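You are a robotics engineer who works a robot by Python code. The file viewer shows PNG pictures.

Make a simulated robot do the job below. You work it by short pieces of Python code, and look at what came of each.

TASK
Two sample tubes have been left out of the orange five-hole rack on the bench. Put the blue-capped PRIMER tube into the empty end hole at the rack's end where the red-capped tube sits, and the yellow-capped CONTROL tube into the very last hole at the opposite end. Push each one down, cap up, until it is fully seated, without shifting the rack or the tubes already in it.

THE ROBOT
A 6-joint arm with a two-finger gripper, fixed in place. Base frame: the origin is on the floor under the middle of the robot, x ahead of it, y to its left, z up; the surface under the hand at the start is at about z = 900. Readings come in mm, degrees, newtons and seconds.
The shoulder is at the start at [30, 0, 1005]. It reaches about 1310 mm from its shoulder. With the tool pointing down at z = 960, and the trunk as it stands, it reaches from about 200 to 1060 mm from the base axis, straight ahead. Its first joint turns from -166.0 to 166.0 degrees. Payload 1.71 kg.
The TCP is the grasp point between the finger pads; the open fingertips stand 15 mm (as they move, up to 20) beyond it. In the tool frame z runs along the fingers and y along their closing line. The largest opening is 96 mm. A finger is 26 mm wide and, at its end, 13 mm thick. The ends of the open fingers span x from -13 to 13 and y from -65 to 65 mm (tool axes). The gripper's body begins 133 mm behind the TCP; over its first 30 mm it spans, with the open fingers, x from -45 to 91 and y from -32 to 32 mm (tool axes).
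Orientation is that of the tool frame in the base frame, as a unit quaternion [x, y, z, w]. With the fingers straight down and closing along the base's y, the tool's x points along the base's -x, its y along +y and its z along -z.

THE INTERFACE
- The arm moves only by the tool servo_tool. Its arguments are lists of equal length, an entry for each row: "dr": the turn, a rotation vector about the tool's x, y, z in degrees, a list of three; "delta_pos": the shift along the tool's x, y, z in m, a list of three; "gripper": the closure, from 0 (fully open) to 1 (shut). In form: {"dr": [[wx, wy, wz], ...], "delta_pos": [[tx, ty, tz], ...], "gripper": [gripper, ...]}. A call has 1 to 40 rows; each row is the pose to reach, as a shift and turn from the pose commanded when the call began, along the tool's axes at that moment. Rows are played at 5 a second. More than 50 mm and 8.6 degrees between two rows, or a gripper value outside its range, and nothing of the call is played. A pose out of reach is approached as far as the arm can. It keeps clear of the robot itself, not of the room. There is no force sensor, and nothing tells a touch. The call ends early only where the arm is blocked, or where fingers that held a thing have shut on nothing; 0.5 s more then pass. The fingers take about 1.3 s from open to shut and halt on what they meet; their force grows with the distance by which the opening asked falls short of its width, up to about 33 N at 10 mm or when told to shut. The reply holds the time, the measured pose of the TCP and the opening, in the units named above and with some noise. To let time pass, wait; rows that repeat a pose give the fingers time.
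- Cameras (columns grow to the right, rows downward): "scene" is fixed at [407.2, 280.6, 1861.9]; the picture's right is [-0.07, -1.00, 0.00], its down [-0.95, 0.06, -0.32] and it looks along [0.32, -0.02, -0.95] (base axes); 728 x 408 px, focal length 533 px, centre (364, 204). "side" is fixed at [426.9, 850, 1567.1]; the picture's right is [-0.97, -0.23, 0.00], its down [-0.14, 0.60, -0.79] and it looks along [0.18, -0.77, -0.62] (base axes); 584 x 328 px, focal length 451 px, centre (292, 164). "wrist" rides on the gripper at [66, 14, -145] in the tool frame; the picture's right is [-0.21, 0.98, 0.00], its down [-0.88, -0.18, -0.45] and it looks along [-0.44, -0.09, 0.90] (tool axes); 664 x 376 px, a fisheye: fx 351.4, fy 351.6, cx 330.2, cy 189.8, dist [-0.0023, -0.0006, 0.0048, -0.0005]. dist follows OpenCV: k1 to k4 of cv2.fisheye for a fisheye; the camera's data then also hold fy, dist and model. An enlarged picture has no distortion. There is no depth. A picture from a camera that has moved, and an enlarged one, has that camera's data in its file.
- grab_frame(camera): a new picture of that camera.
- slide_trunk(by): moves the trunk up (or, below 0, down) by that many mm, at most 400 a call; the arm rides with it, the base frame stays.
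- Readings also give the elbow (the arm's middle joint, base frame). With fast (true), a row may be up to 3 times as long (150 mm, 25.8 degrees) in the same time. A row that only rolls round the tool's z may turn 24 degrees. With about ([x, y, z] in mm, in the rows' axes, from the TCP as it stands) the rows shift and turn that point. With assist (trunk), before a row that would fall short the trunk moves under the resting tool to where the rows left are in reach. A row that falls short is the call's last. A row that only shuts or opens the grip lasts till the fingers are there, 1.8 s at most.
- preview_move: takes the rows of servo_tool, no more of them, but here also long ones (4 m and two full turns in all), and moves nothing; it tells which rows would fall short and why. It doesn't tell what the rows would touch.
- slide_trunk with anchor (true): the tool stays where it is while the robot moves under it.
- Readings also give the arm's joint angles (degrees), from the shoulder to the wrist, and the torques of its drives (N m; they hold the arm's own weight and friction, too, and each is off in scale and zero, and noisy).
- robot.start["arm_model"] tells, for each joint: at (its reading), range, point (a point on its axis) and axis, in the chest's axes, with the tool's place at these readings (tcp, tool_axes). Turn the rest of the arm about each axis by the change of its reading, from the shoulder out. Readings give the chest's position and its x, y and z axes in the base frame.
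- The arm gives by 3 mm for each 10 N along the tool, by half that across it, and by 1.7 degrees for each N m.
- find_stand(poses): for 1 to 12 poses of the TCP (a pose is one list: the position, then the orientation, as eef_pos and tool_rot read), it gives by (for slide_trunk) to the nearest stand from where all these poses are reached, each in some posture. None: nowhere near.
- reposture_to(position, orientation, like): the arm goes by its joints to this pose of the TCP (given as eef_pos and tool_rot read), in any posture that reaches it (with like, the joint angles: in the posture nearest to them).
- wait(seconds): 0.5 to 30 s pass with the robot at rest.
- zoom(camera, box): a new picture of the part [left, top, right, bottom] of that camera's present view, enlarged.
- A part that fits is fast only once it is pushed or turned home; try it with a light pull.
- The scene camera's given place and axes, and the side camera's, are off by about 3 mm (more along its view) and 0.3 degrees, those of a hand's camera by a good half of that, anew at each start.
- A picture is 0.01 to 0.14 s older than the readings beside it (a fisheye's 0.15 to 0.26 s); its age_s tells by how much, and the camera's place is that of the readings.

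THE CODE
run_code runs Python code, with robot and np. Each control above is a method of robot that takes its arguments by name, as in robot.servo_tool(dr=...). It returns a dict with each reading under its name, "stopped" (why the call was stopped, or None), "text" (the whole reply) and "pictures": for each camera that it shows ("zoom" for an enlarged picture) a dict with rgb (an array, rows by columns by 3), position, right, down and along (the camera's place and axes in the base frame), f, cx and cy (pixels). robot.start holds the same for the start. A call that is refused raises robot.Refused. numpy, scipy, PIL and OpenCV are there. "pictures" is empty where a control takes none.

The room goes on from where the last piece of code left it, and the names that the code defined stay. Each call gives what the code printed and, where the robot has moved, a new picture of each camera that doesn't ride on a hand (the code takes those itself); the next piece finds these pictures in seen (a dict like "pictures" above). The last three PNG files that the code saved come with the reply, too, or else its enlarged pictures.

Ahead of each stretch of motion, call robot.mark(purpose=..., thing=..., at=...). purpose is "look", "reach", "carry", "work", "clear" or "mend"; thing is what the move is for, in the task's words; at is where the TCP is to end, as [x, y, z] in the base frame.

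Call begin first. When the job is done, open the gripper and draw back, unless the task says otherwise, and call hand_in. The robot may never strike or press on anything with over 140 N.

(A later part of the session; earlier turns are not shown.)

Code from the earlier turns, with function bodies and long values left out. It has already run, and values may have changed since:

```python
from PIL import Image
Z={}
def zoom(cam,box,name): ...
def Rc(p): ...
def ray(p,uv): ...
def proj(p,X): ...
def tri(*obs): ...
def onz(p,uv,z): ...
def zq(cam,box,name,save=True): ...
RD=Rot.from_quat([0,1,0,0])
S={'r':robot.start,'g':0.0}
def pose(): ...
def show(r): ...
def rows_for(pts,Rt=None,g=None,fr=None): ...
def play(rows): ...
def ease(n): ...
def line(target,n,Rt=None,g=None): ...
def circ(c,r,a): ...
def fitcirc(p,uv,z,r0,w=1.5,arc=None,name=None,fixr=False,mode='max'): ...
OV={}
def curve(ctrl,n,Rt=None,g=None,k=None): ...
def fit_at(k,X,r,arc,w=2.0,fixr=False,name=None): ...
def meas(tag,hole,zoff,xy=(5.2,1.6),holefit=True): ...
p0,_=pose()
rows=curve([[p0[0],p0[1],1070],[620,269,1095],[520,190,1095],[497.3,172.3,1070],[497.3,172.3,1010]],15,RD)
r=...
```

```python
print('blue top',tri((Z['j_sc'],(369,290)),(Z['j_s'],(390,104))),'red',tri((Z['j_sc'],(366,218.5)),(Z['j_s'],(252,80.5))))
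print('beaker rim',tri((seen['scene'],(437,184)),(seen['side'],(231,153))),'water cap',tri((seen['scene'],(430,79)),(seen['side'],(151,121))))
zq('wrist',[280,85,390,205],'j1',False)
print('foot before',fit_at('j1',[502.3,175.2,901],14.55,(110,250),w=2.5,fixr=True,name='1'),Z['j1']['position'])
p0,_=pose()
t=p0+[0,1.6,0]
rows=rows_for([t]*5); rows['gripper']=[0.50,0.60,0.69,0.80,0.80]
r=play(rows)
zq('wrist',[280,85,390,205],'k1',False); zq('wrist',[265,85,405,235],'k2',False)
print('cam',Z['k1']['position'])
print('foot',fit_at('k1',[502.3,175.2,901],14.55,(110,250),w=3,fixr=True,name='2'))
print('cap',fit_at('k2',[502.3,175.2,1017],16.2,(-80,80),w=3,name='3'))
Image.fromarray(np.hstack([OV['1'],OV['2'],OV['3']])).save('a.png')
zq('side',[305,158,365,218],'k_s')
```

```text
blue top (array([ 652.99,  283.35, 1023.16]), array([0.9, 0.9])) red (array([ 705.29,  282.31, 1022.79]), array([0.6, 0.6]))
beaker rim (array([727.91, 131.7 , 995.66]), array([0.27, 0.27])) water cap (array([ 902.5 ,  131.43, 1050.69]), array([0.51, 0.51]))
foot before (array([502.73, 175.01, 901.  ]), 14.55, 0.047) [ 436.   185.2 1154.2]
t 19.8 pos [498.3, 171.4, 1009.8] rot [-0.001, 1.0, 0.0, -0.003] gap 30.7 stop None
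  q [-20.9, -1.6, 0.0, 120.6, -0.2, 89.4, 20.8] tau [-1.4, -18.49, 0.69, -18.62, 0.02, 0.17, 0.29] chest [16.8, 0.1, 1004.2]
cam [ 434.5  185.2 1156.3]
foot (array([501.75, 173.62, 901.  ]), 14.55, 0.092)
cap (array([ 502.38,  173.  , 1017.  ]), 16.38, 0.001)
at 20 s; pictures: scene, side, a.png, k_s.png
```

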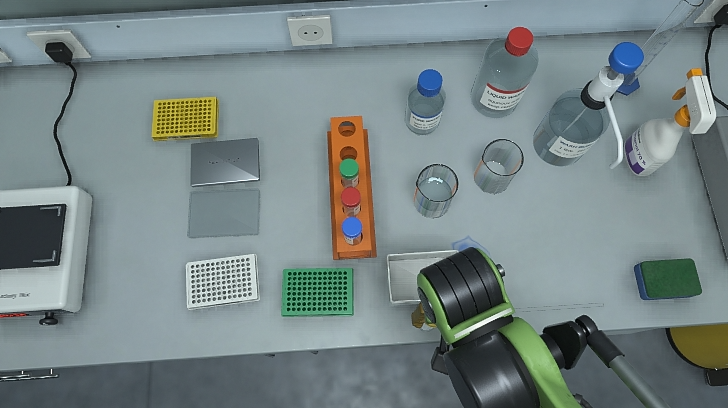

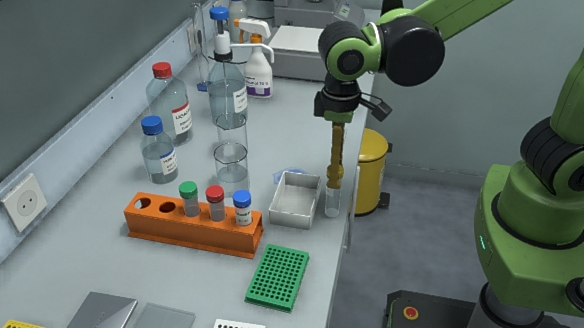

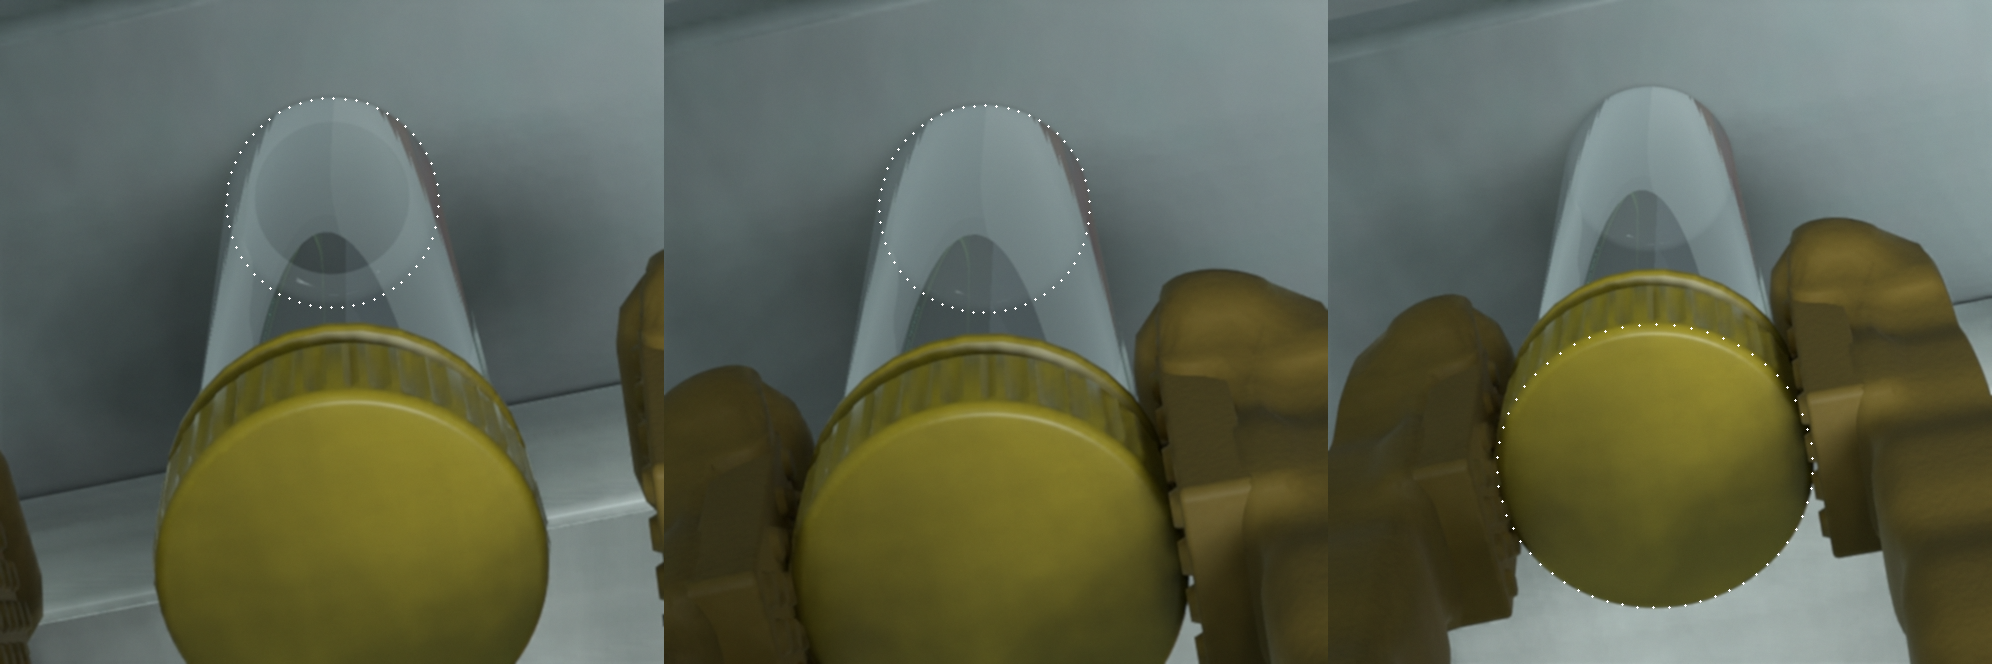

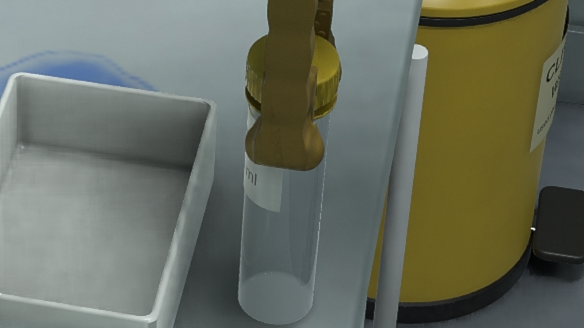

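```python
p0,_=pose()
tg=[858.3,287.7,1077]
rows=curve([[p0[0],p0[1],1120],[620,202,1142],[770,238,1142],[858.3,287.7,1125],tg],19)
print(S['pts']); pv=robot.preview_move(**rows)['text']; print(pv)
if 'every row is in reach' in pv:
    robot.mark(purpose='carry',thing='yellow-capped CONTROL tube',at=tg)
    r=play(rows)
    m=meas('l',[860.8,289.5,959],-254.3,xy=(2.5,1.8))
    zq('side',[110,165,175,225],'l_s')
```

```text
[[ 498.32  171.41 1013.82]
 [ 498.62  171.48 1025.28]
 [ 499.94  171.81 1043.28]
 [ 503.71  172.76 1066.68]
 [ 512.74  175.03 1093.62]
 [ 532.08  179.89 1118.94]
 [ 563.8   187.87 1131.82]
 [ 600.11  196.91 1136.98]
 [ 637.93  206.19 1140.28]
 [ 676.31  215.5  1141.82]
 [ 714.25  224.87 1141.85]
 [ 750.43  235.62 1140.62]
 [ 783.66  248.04 1137.97]
 [ 812.68  262.03 1133.78]
 [ 836.26  275.3  1125.11]
 [ 851.23  283.72 1109.08]
 [ 856.99  286.96 1092.39]
 [ 858.22  287.65 1081.02]
 [ 858.3   287.7  1077.  ]]
every row is in reach
t 23.9 pos [858.7, 288.6, 1078.3] rot [-0.001, 1.0, 0.0, -0.003] gap 30.7 stop None
  q [-19.6, 37.1, 0.0, 97.3, -0.2, 89.4, 19.5] tau [-1.91, -48.63, 0.4, -21.6, -0.04, 0.29, 0.32] chest [17.1, 0.1, 1004.2]
cam [ 793.9  300.5 1225.7] 
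foot (array([860.57, 288.12, 971.4 ]), 14.55, 0.007) 
cap (array([ 861.16,  287.97, 1087.4 ]), 16.25, 0.002)
hole (array([859.17, 289.63, 959.  ]), 16.4, 0.036)
at 24 s; pictures: scene, side, a.png, l_s.png
```

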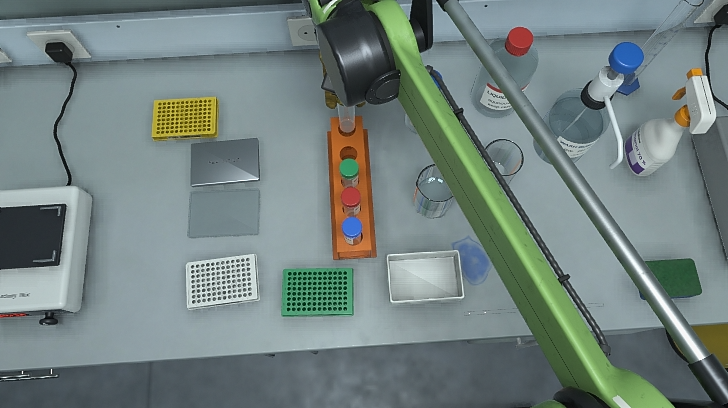

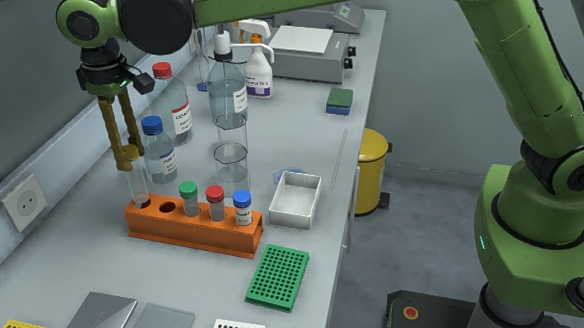

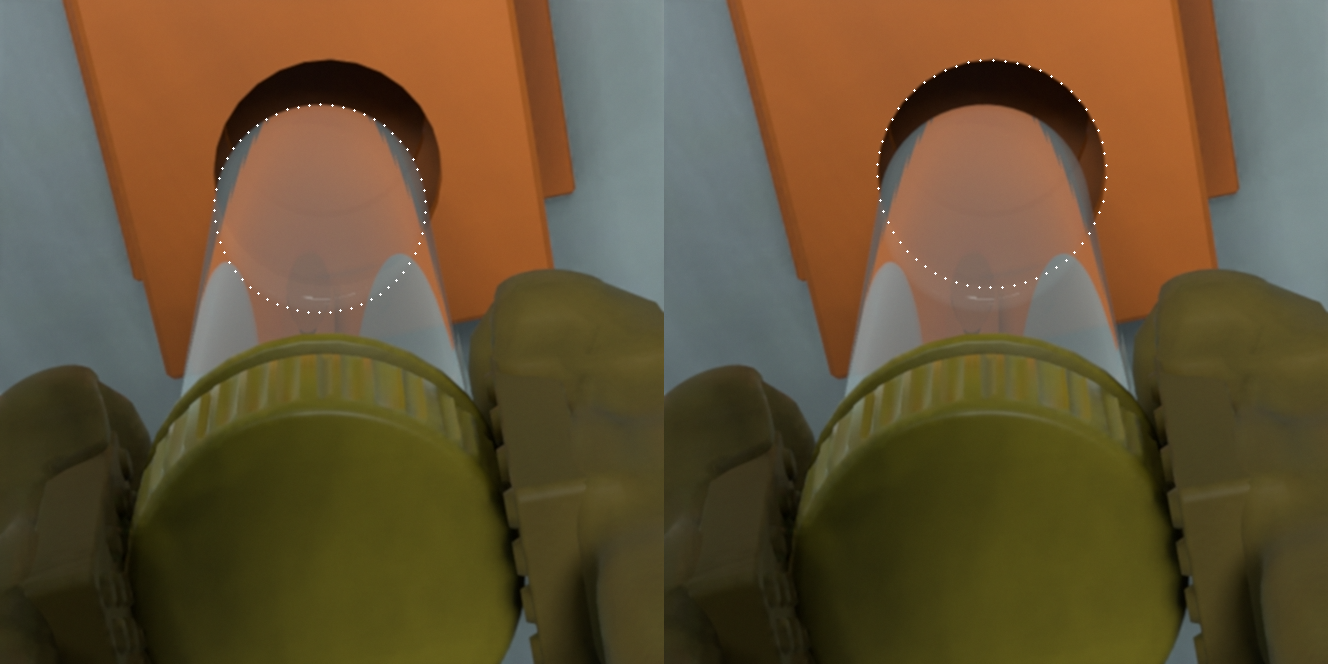

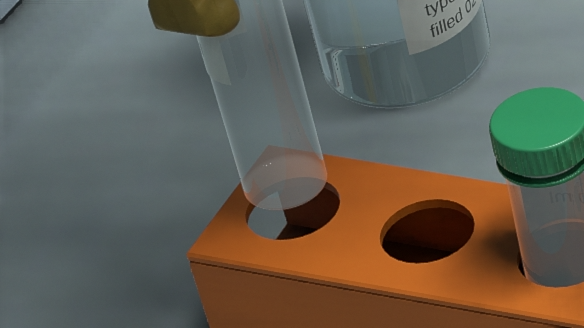

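```python
m=meas('l',[859.5,289.5,959],-254.3,xy=(2.2,0))
zq('scene',[312,85,382,155],'l_sc',False)
for z in (968,970,972):
    print(z,'scene',fit_at('l_sc',[864.5,280.5,z],14.55,(100,260),w=2,fixr=True,name='1'),'side',fit_at('l_s',[864,280.5,z],14.55,(50,210),w=2,fixr=True,name='2'))
print('hole scene',fit_at('l_sc',[863,282,959],16.5,(100,260),w=1,fixr=True),'side',fit_at('l_s',[862.5,282.3,959],16.5,(50,210),w=1,fixr=True))
Image.fromarray(Z['l_sc']['rgb']).save('a.png');Image.fromarray(OV['2']).save('b.png')
```

```text
cam [ 793.9  300.5 1225.7] 
foot (array([860.57, 288.11, 971.4 ]), 14.55, 0.001) 
cap (array([ 861.15,  287.97, 1087.4 ]), 16.25, 0.001)
hole (array([859.16, 289.63, 959.  ]), 16.4, 0.035)
968 scene (array([865.29, 280.82, 968.  ]), 14.55, 0.001) side (array([865.08, 278.72, 968.  ]), 14.55, 0.073)
970 scene (array([864.3 , 280.83, 970.  ]), 14.55, 0.001) side (array([863.65, 280.58, 970.  ]), 14.55, 0.072)
972 scene (array([863.32, 280.82, 972.  ]), 14.55, 0.036) side (array([862.22, 282.44, 972.  ]), 14.55, 0.076)
hole scene (array([863.04, 281.95, 959.  ]), 16.5, 0.035) side (array([862.63, 281.96, 959.  ]), 16.5, 0.021)
at 24 s; pictures: a.png, b.png
```

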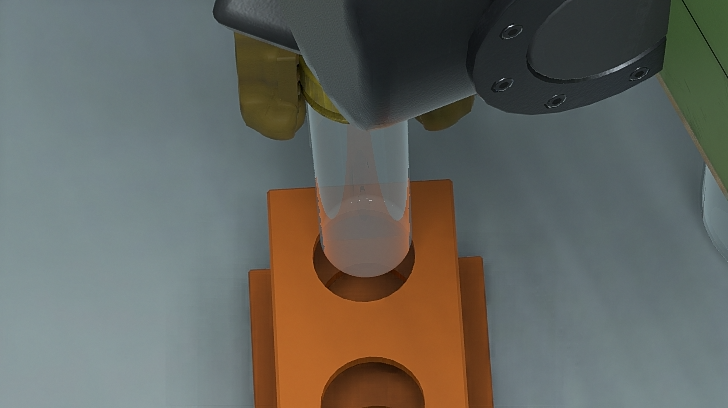

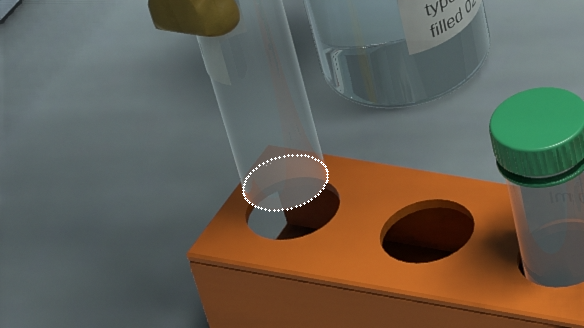

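```python
p0,_=pose()
robot.mark(purpose='carry',thing='yellow-capped CONTROL tube',at=[857.5,289.8,1013])
r=play(line(p0+[-1.2,1.2,-8.5],3))
m=meas('m',[860,289.5,959],-254.3,xy=(2.2,0.5))
zq('scene',[312,85,382,155],'m_sc'); zq('side',[110,165,175,225],'m_s')
for z in (960,962):
    print(z,'scene',fit_at('m_sc',[863,282,z],14.55,(100,260),w=1.5,fixr=True,name='1'),'side',fit_at('m_s',[862.6,282,z],14.55,(50,210),w=1.5,fixr=True,name='2'))
```

```text
t 25.0 pos [856.9, 290.8, 1070.0] rot [-0.001, 1.0, -0.001, -0.003] gap 30.7 stop None
  q [-19.8, 37.3, 0.0, 98.3, -0.3, 89.4, 19.7] tau [-1.49, -48.6, 0.54, -21.5, 0.03, 0.29, 0.3] chest [17.1, 0.1, 1004.2]
cam [ 793.7  304.3 1216. ] 
foot (array([857.54, 291.52, 961.7 ]), 14.55, 0.138) 
cap (array([ 860.97,  291.4 , 1077.7 ]), 16.26, 0.002)
hole (array([860.08, 291.33, 959.  ]), 16.4, 0.041)
960 scene (array([863.98, 283.05, 960.  ]), 14.55, 0.024) side (array([863.52, 281.94, 960.  ]), 14.55, 0.059)
962 scene (array([863.  , 283.05, 962.  ]), 14.55, 0.027) side (array([862.12, 283.76, 962.  ]), 14.55, 0.081)
at 25 s; pictures: scene, side, a.png, m_sc.png, m_s.png
```

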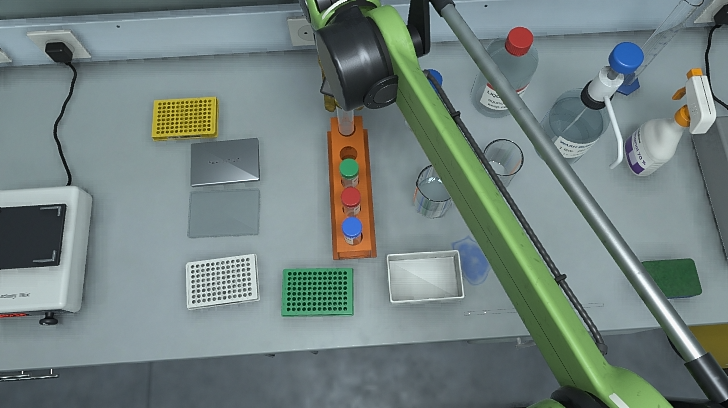

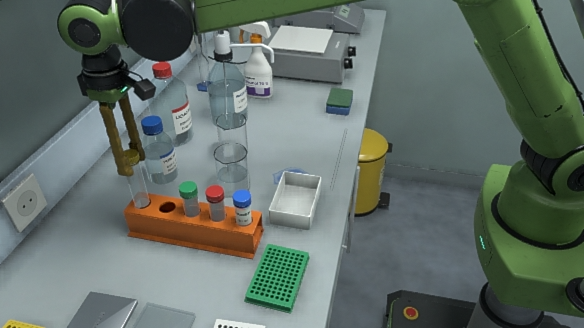

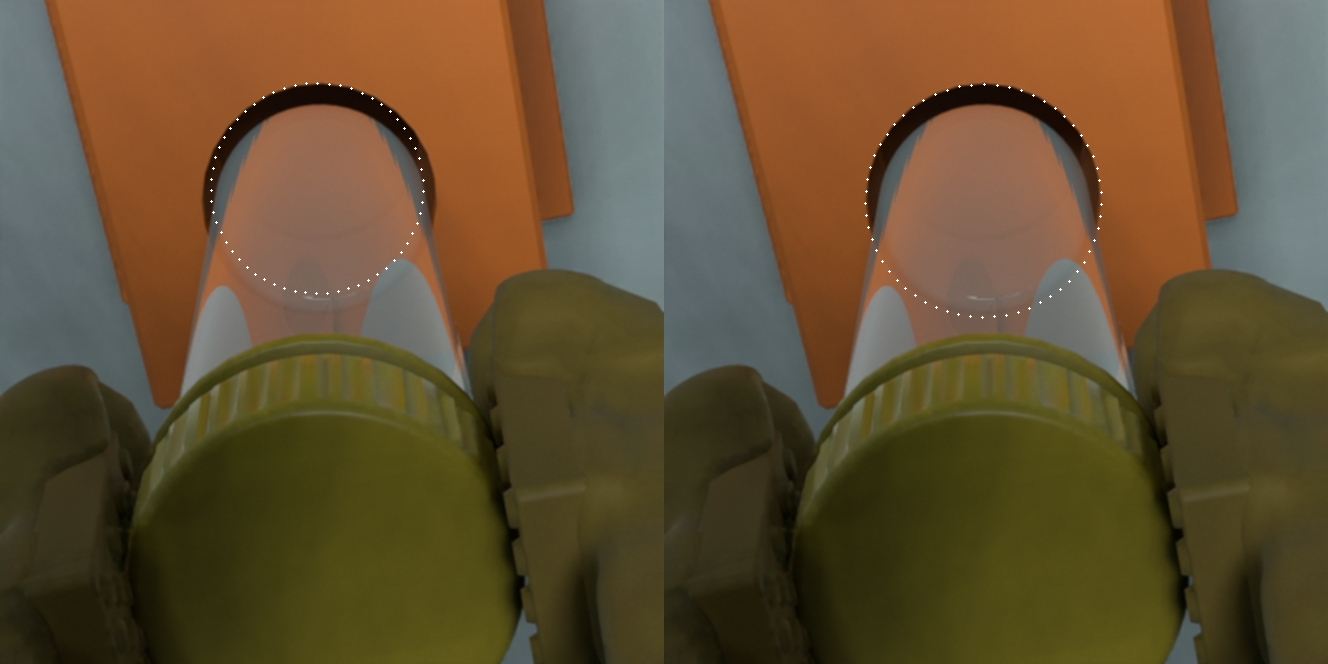

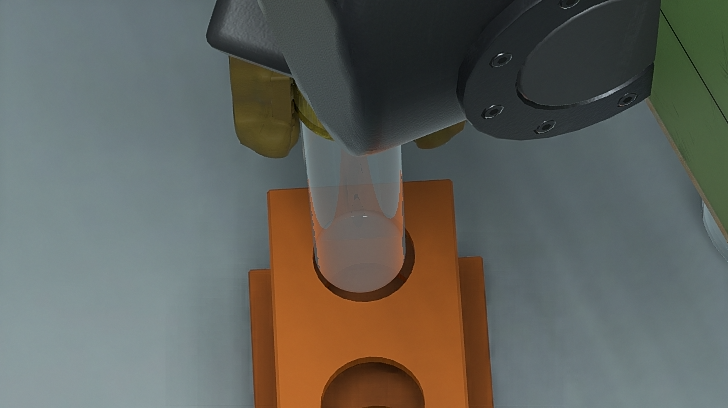

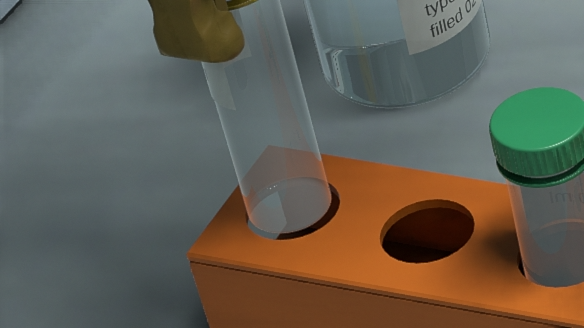

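```python
p0,_=pose()
robot.mark(purpose='work',thing='yellow-capped CONTROL tube',at=[856.6,290.2,1013])
r=play(rows_for([p0+[-0.3,-0.6,-d] for d in (1.5,6,13,21,29,36,42,47,50)]))
m=meas('n',[860,290,959],-254.3,xy=(3,0.5))
zq('scene',[312,85,382,155],'n_sc'); zq('side',[110,165,175,225],'n_s')
```

```text
t 27.2 pos [857.2, 292.2, 1022.1] rot [-0.001, 1.0, 0.0, -0.003] gap 30.7 stop None
  q [-19.8, 38.6, 0.0, 103.6, -0.2, 89.4, 19.7] tau [-1.94, -49.35, 0.65, -20.54, 0.06, 0.13, 0.33] chest [17.0, 0.1, 1004.2]
cam [ 793.7  304.4 1167.9] 
foot (array([860.61, 292.02, 913.6 ]), 14.55, 0.533) 
cap (array([ 861.01,  292.07, 1029.6 ]), 16.27, 0.001)
hole (array([860.67, 290.85, 959.  ]), 16.4, 0.037)
at 27 s; pictures: scene, side, a.png, n_sc.png, n_s.png
```

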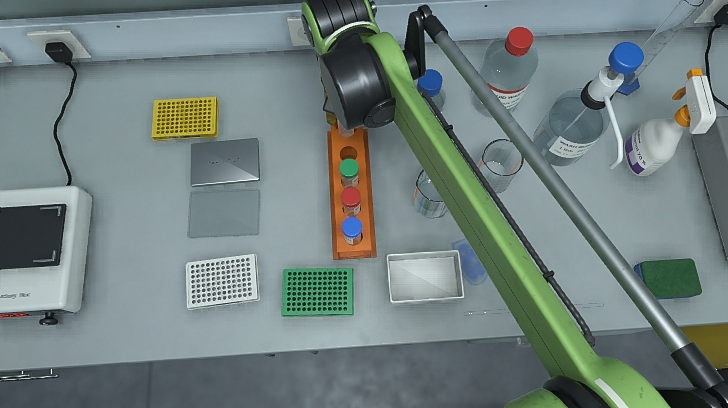

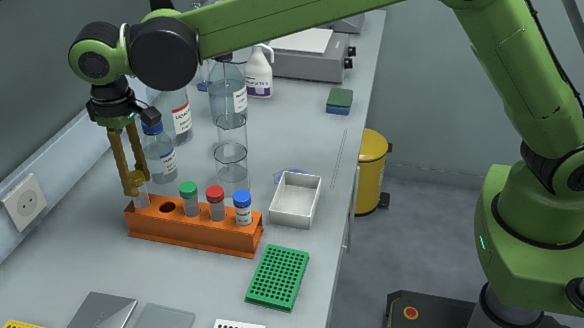

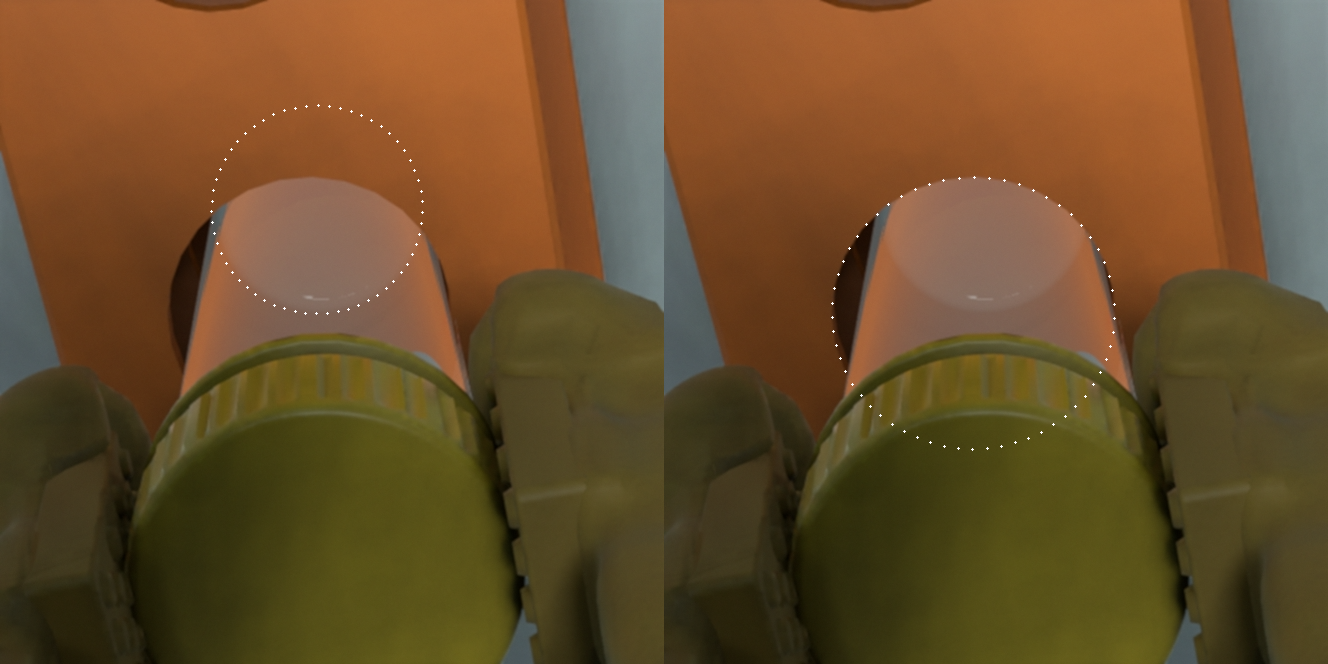

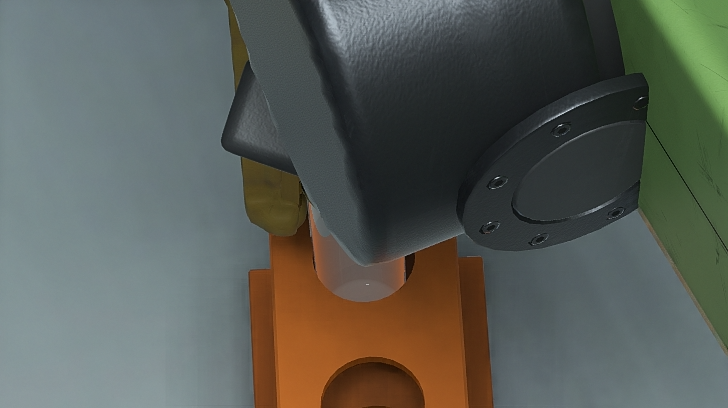

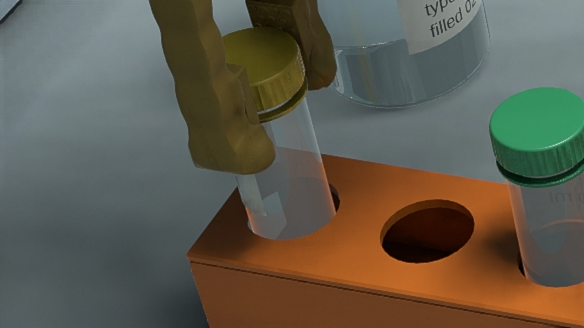

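```python
p0,_=pose()
r=play(rows_for([p0+[0,-1.1,-d] for d in (3,6.5,9.5,11.8)]))
m=meas('o',[860,290,959],-254.3,xy=(3.5,0))
zq('side',[110,165,175,225],'o_s')
```

```text
t 28.1 pos [856.8, 289.3, 1012.9] rot [-0.001, 1.0, 0.001, -0.001] gap 30.7 stop None
  q [-19.7, 38.8, 0.0, 104.6, -0.1, 89.3, 19.6] tau [-0.14, -46.41, 0.4, -15.43, -0.29, 0.48, 0.26] chest [16.6, -0.0, 1004.3]
cam [ 793.   302.8 1159.7] 
foot (array([858.95, 290.84, 905.4 ]), 14.55, 0.498) 
cap (array([ 860.62,  290.99, 1021.4 ]), 16.27, 0.007)
hole (array([860.53, 290.65, 959.  ]), 16.4, 0.04)
at 28 s; pictures: scene, side, a.png, o_s.png
```

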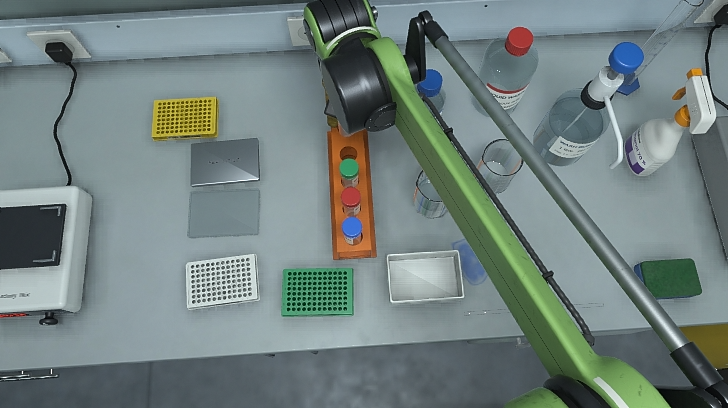

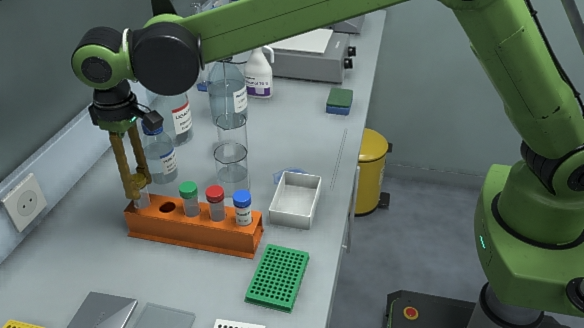

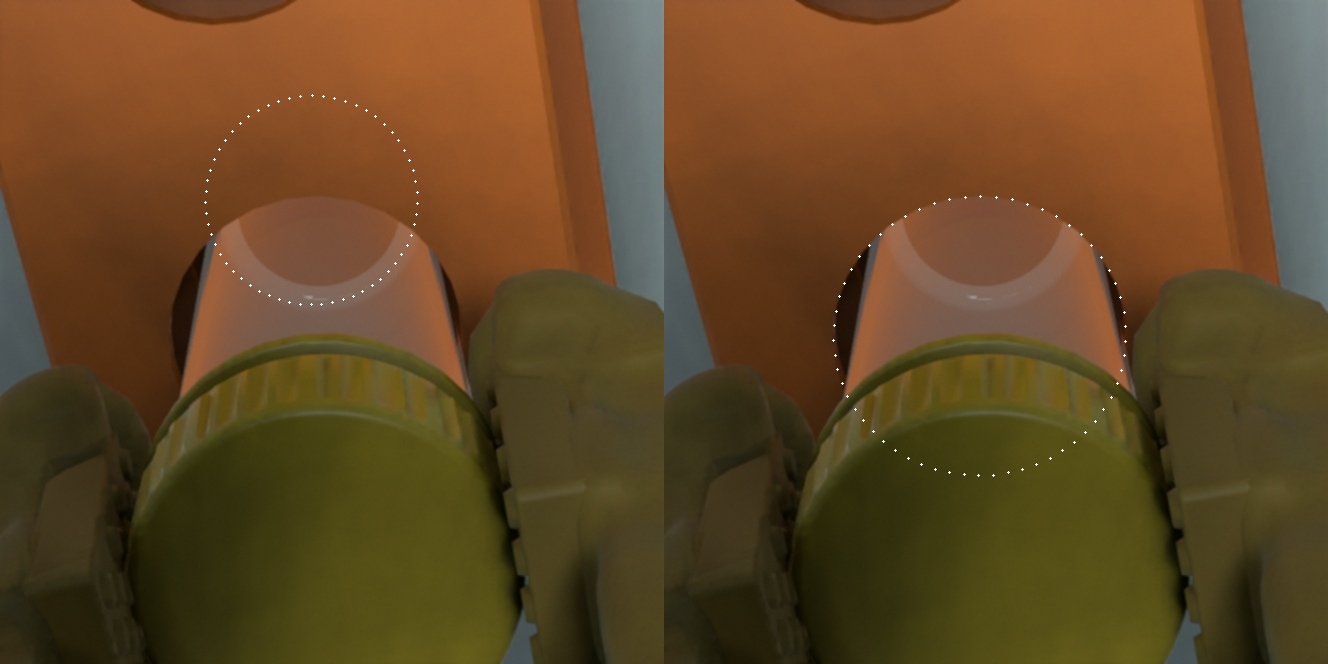

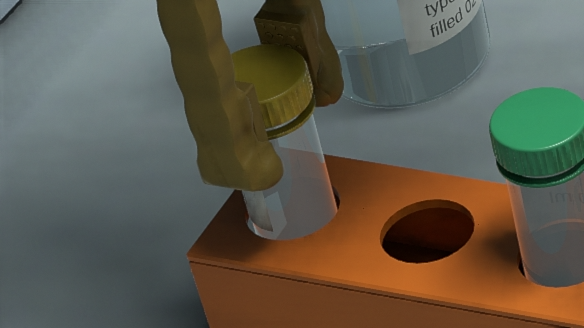

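```python
p0,_=pose()
end=[640,190,1150]
robot.mark(purpose='clear',thing='yellow-capped CONTROL tube',at=end)
rows=rows_for([p0+[0,0,1],p0+[0,0,2],p0+[0,0,2.5]]); rows['gripper']=[0.66,0.53,0.41]
r=play(rows)
if r['finger_gap']>48:
    p0,_=pose()
    r=play(curve([[p0[0],p0[1],1090],[820,272,1140],end],13,None,0.0))
zq('scene',[280,95,420,275],'z_sc'); zq('side',[110,160,280,270],'z_s')
zq('scene',[312,85,382,155],'z1',False); zq('scene',[290,200,390,270],'z3',False); zq('scene',[315,150,385,220],'z2',False)
zq('side',[110,165,175,225],'z4',False); zq('side',[175,175,270,240],'z5',False); zq('side',[115,180,275,265],'rack1',False)
for n,a,b,x in [('yellow','z1','z4',863),('green','z2','z5',757.5),('red','z2','z5',705.3),('blue','z3','z5',653)]:
    ca=fit_at(a,[x,282.5,1021.5],16.3,(-80,80),w=2.5,fixr=True); cb=fit_at(b,[x,282.5,1021.5],16.3,(-140,10),w=2.5,fixr=True)
    print(n,*tri((Z[a],proj(Z[a],ca[0])[0]),(Z[b],proj(Z[b],cb[0])[0])),ca[2],cb[2])
zq('scene',[310,105,390,175],'z6',False)
print('hole 4 before/after',fit_at('s2',[810.3,282,959],16.5,(-100,100),fixr=True)[0],fit_at('z6',[810.3,282,959],16.5,(-100,100),fixr=True)[0])
```

```text
t 29.0 pos [858.4, 288.6, 1011.0] rot [-0.001, 1.0, -0.001, -0.003] gap 56.5 stop None
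  q [-19.7, 38.8, 0.0, 104.7, -0.3, 89.4, 19.5] tau [-1.46, -48.93, 0.44, -20.46, 0.07, 0.18, 0.28] chest [17.0, 0.1, 1004.2]
t 32.0 pos [637.2, 188.3, 1148.9] rot [-0.002, 1.0, 0.002, 0.003] gap 96.1 stop None
  q [-17.8, 7.1, 0.0, 101.2, -0.2, 88.8, 17.7] tau [-1.98, -27.03, 0.38, -20.93, -0.02, 0.22, 0.33] chest [16.7, -0.0, 1004.2]
yellow [ 862.44  282.87 1022.59] [0.25 0.25] 0.044 0.052
green [ 757.69  282.42 1022.91] [0.25 0.25] 0.044 0.046
red [ 705.26  282.6  1023.13] [0.34 0.34] 0.046 0.082
blue [ 652.74  283.83 1023.43] [0.33 0.33] 0.044 0.046
hole 4 before/after [810.66 282.09 959.  ] [810.65 282.07 959.  ]
at 32 s; pictures: scene, side, z_sc.png, z_s.png
```

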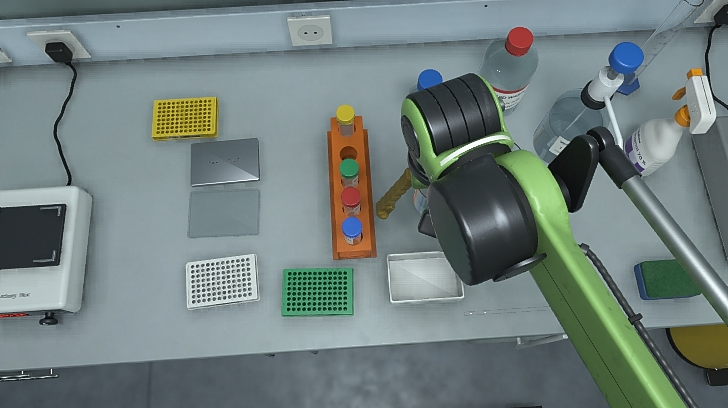

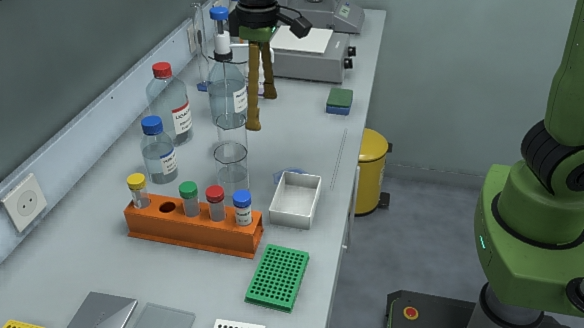

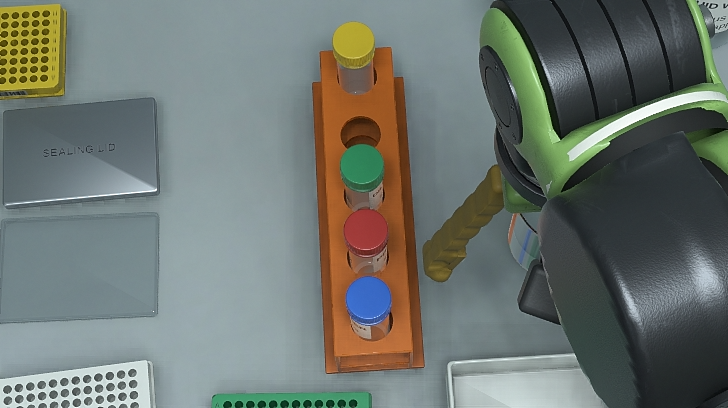

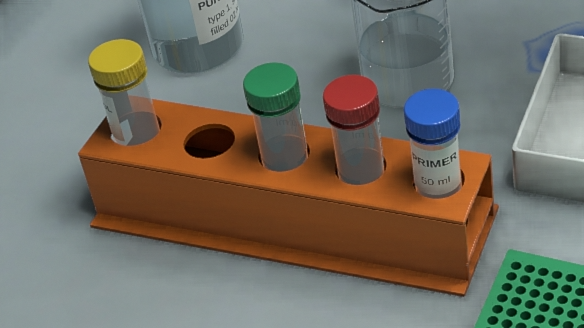

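Request:
hand_in()

```text
Handed in.
```

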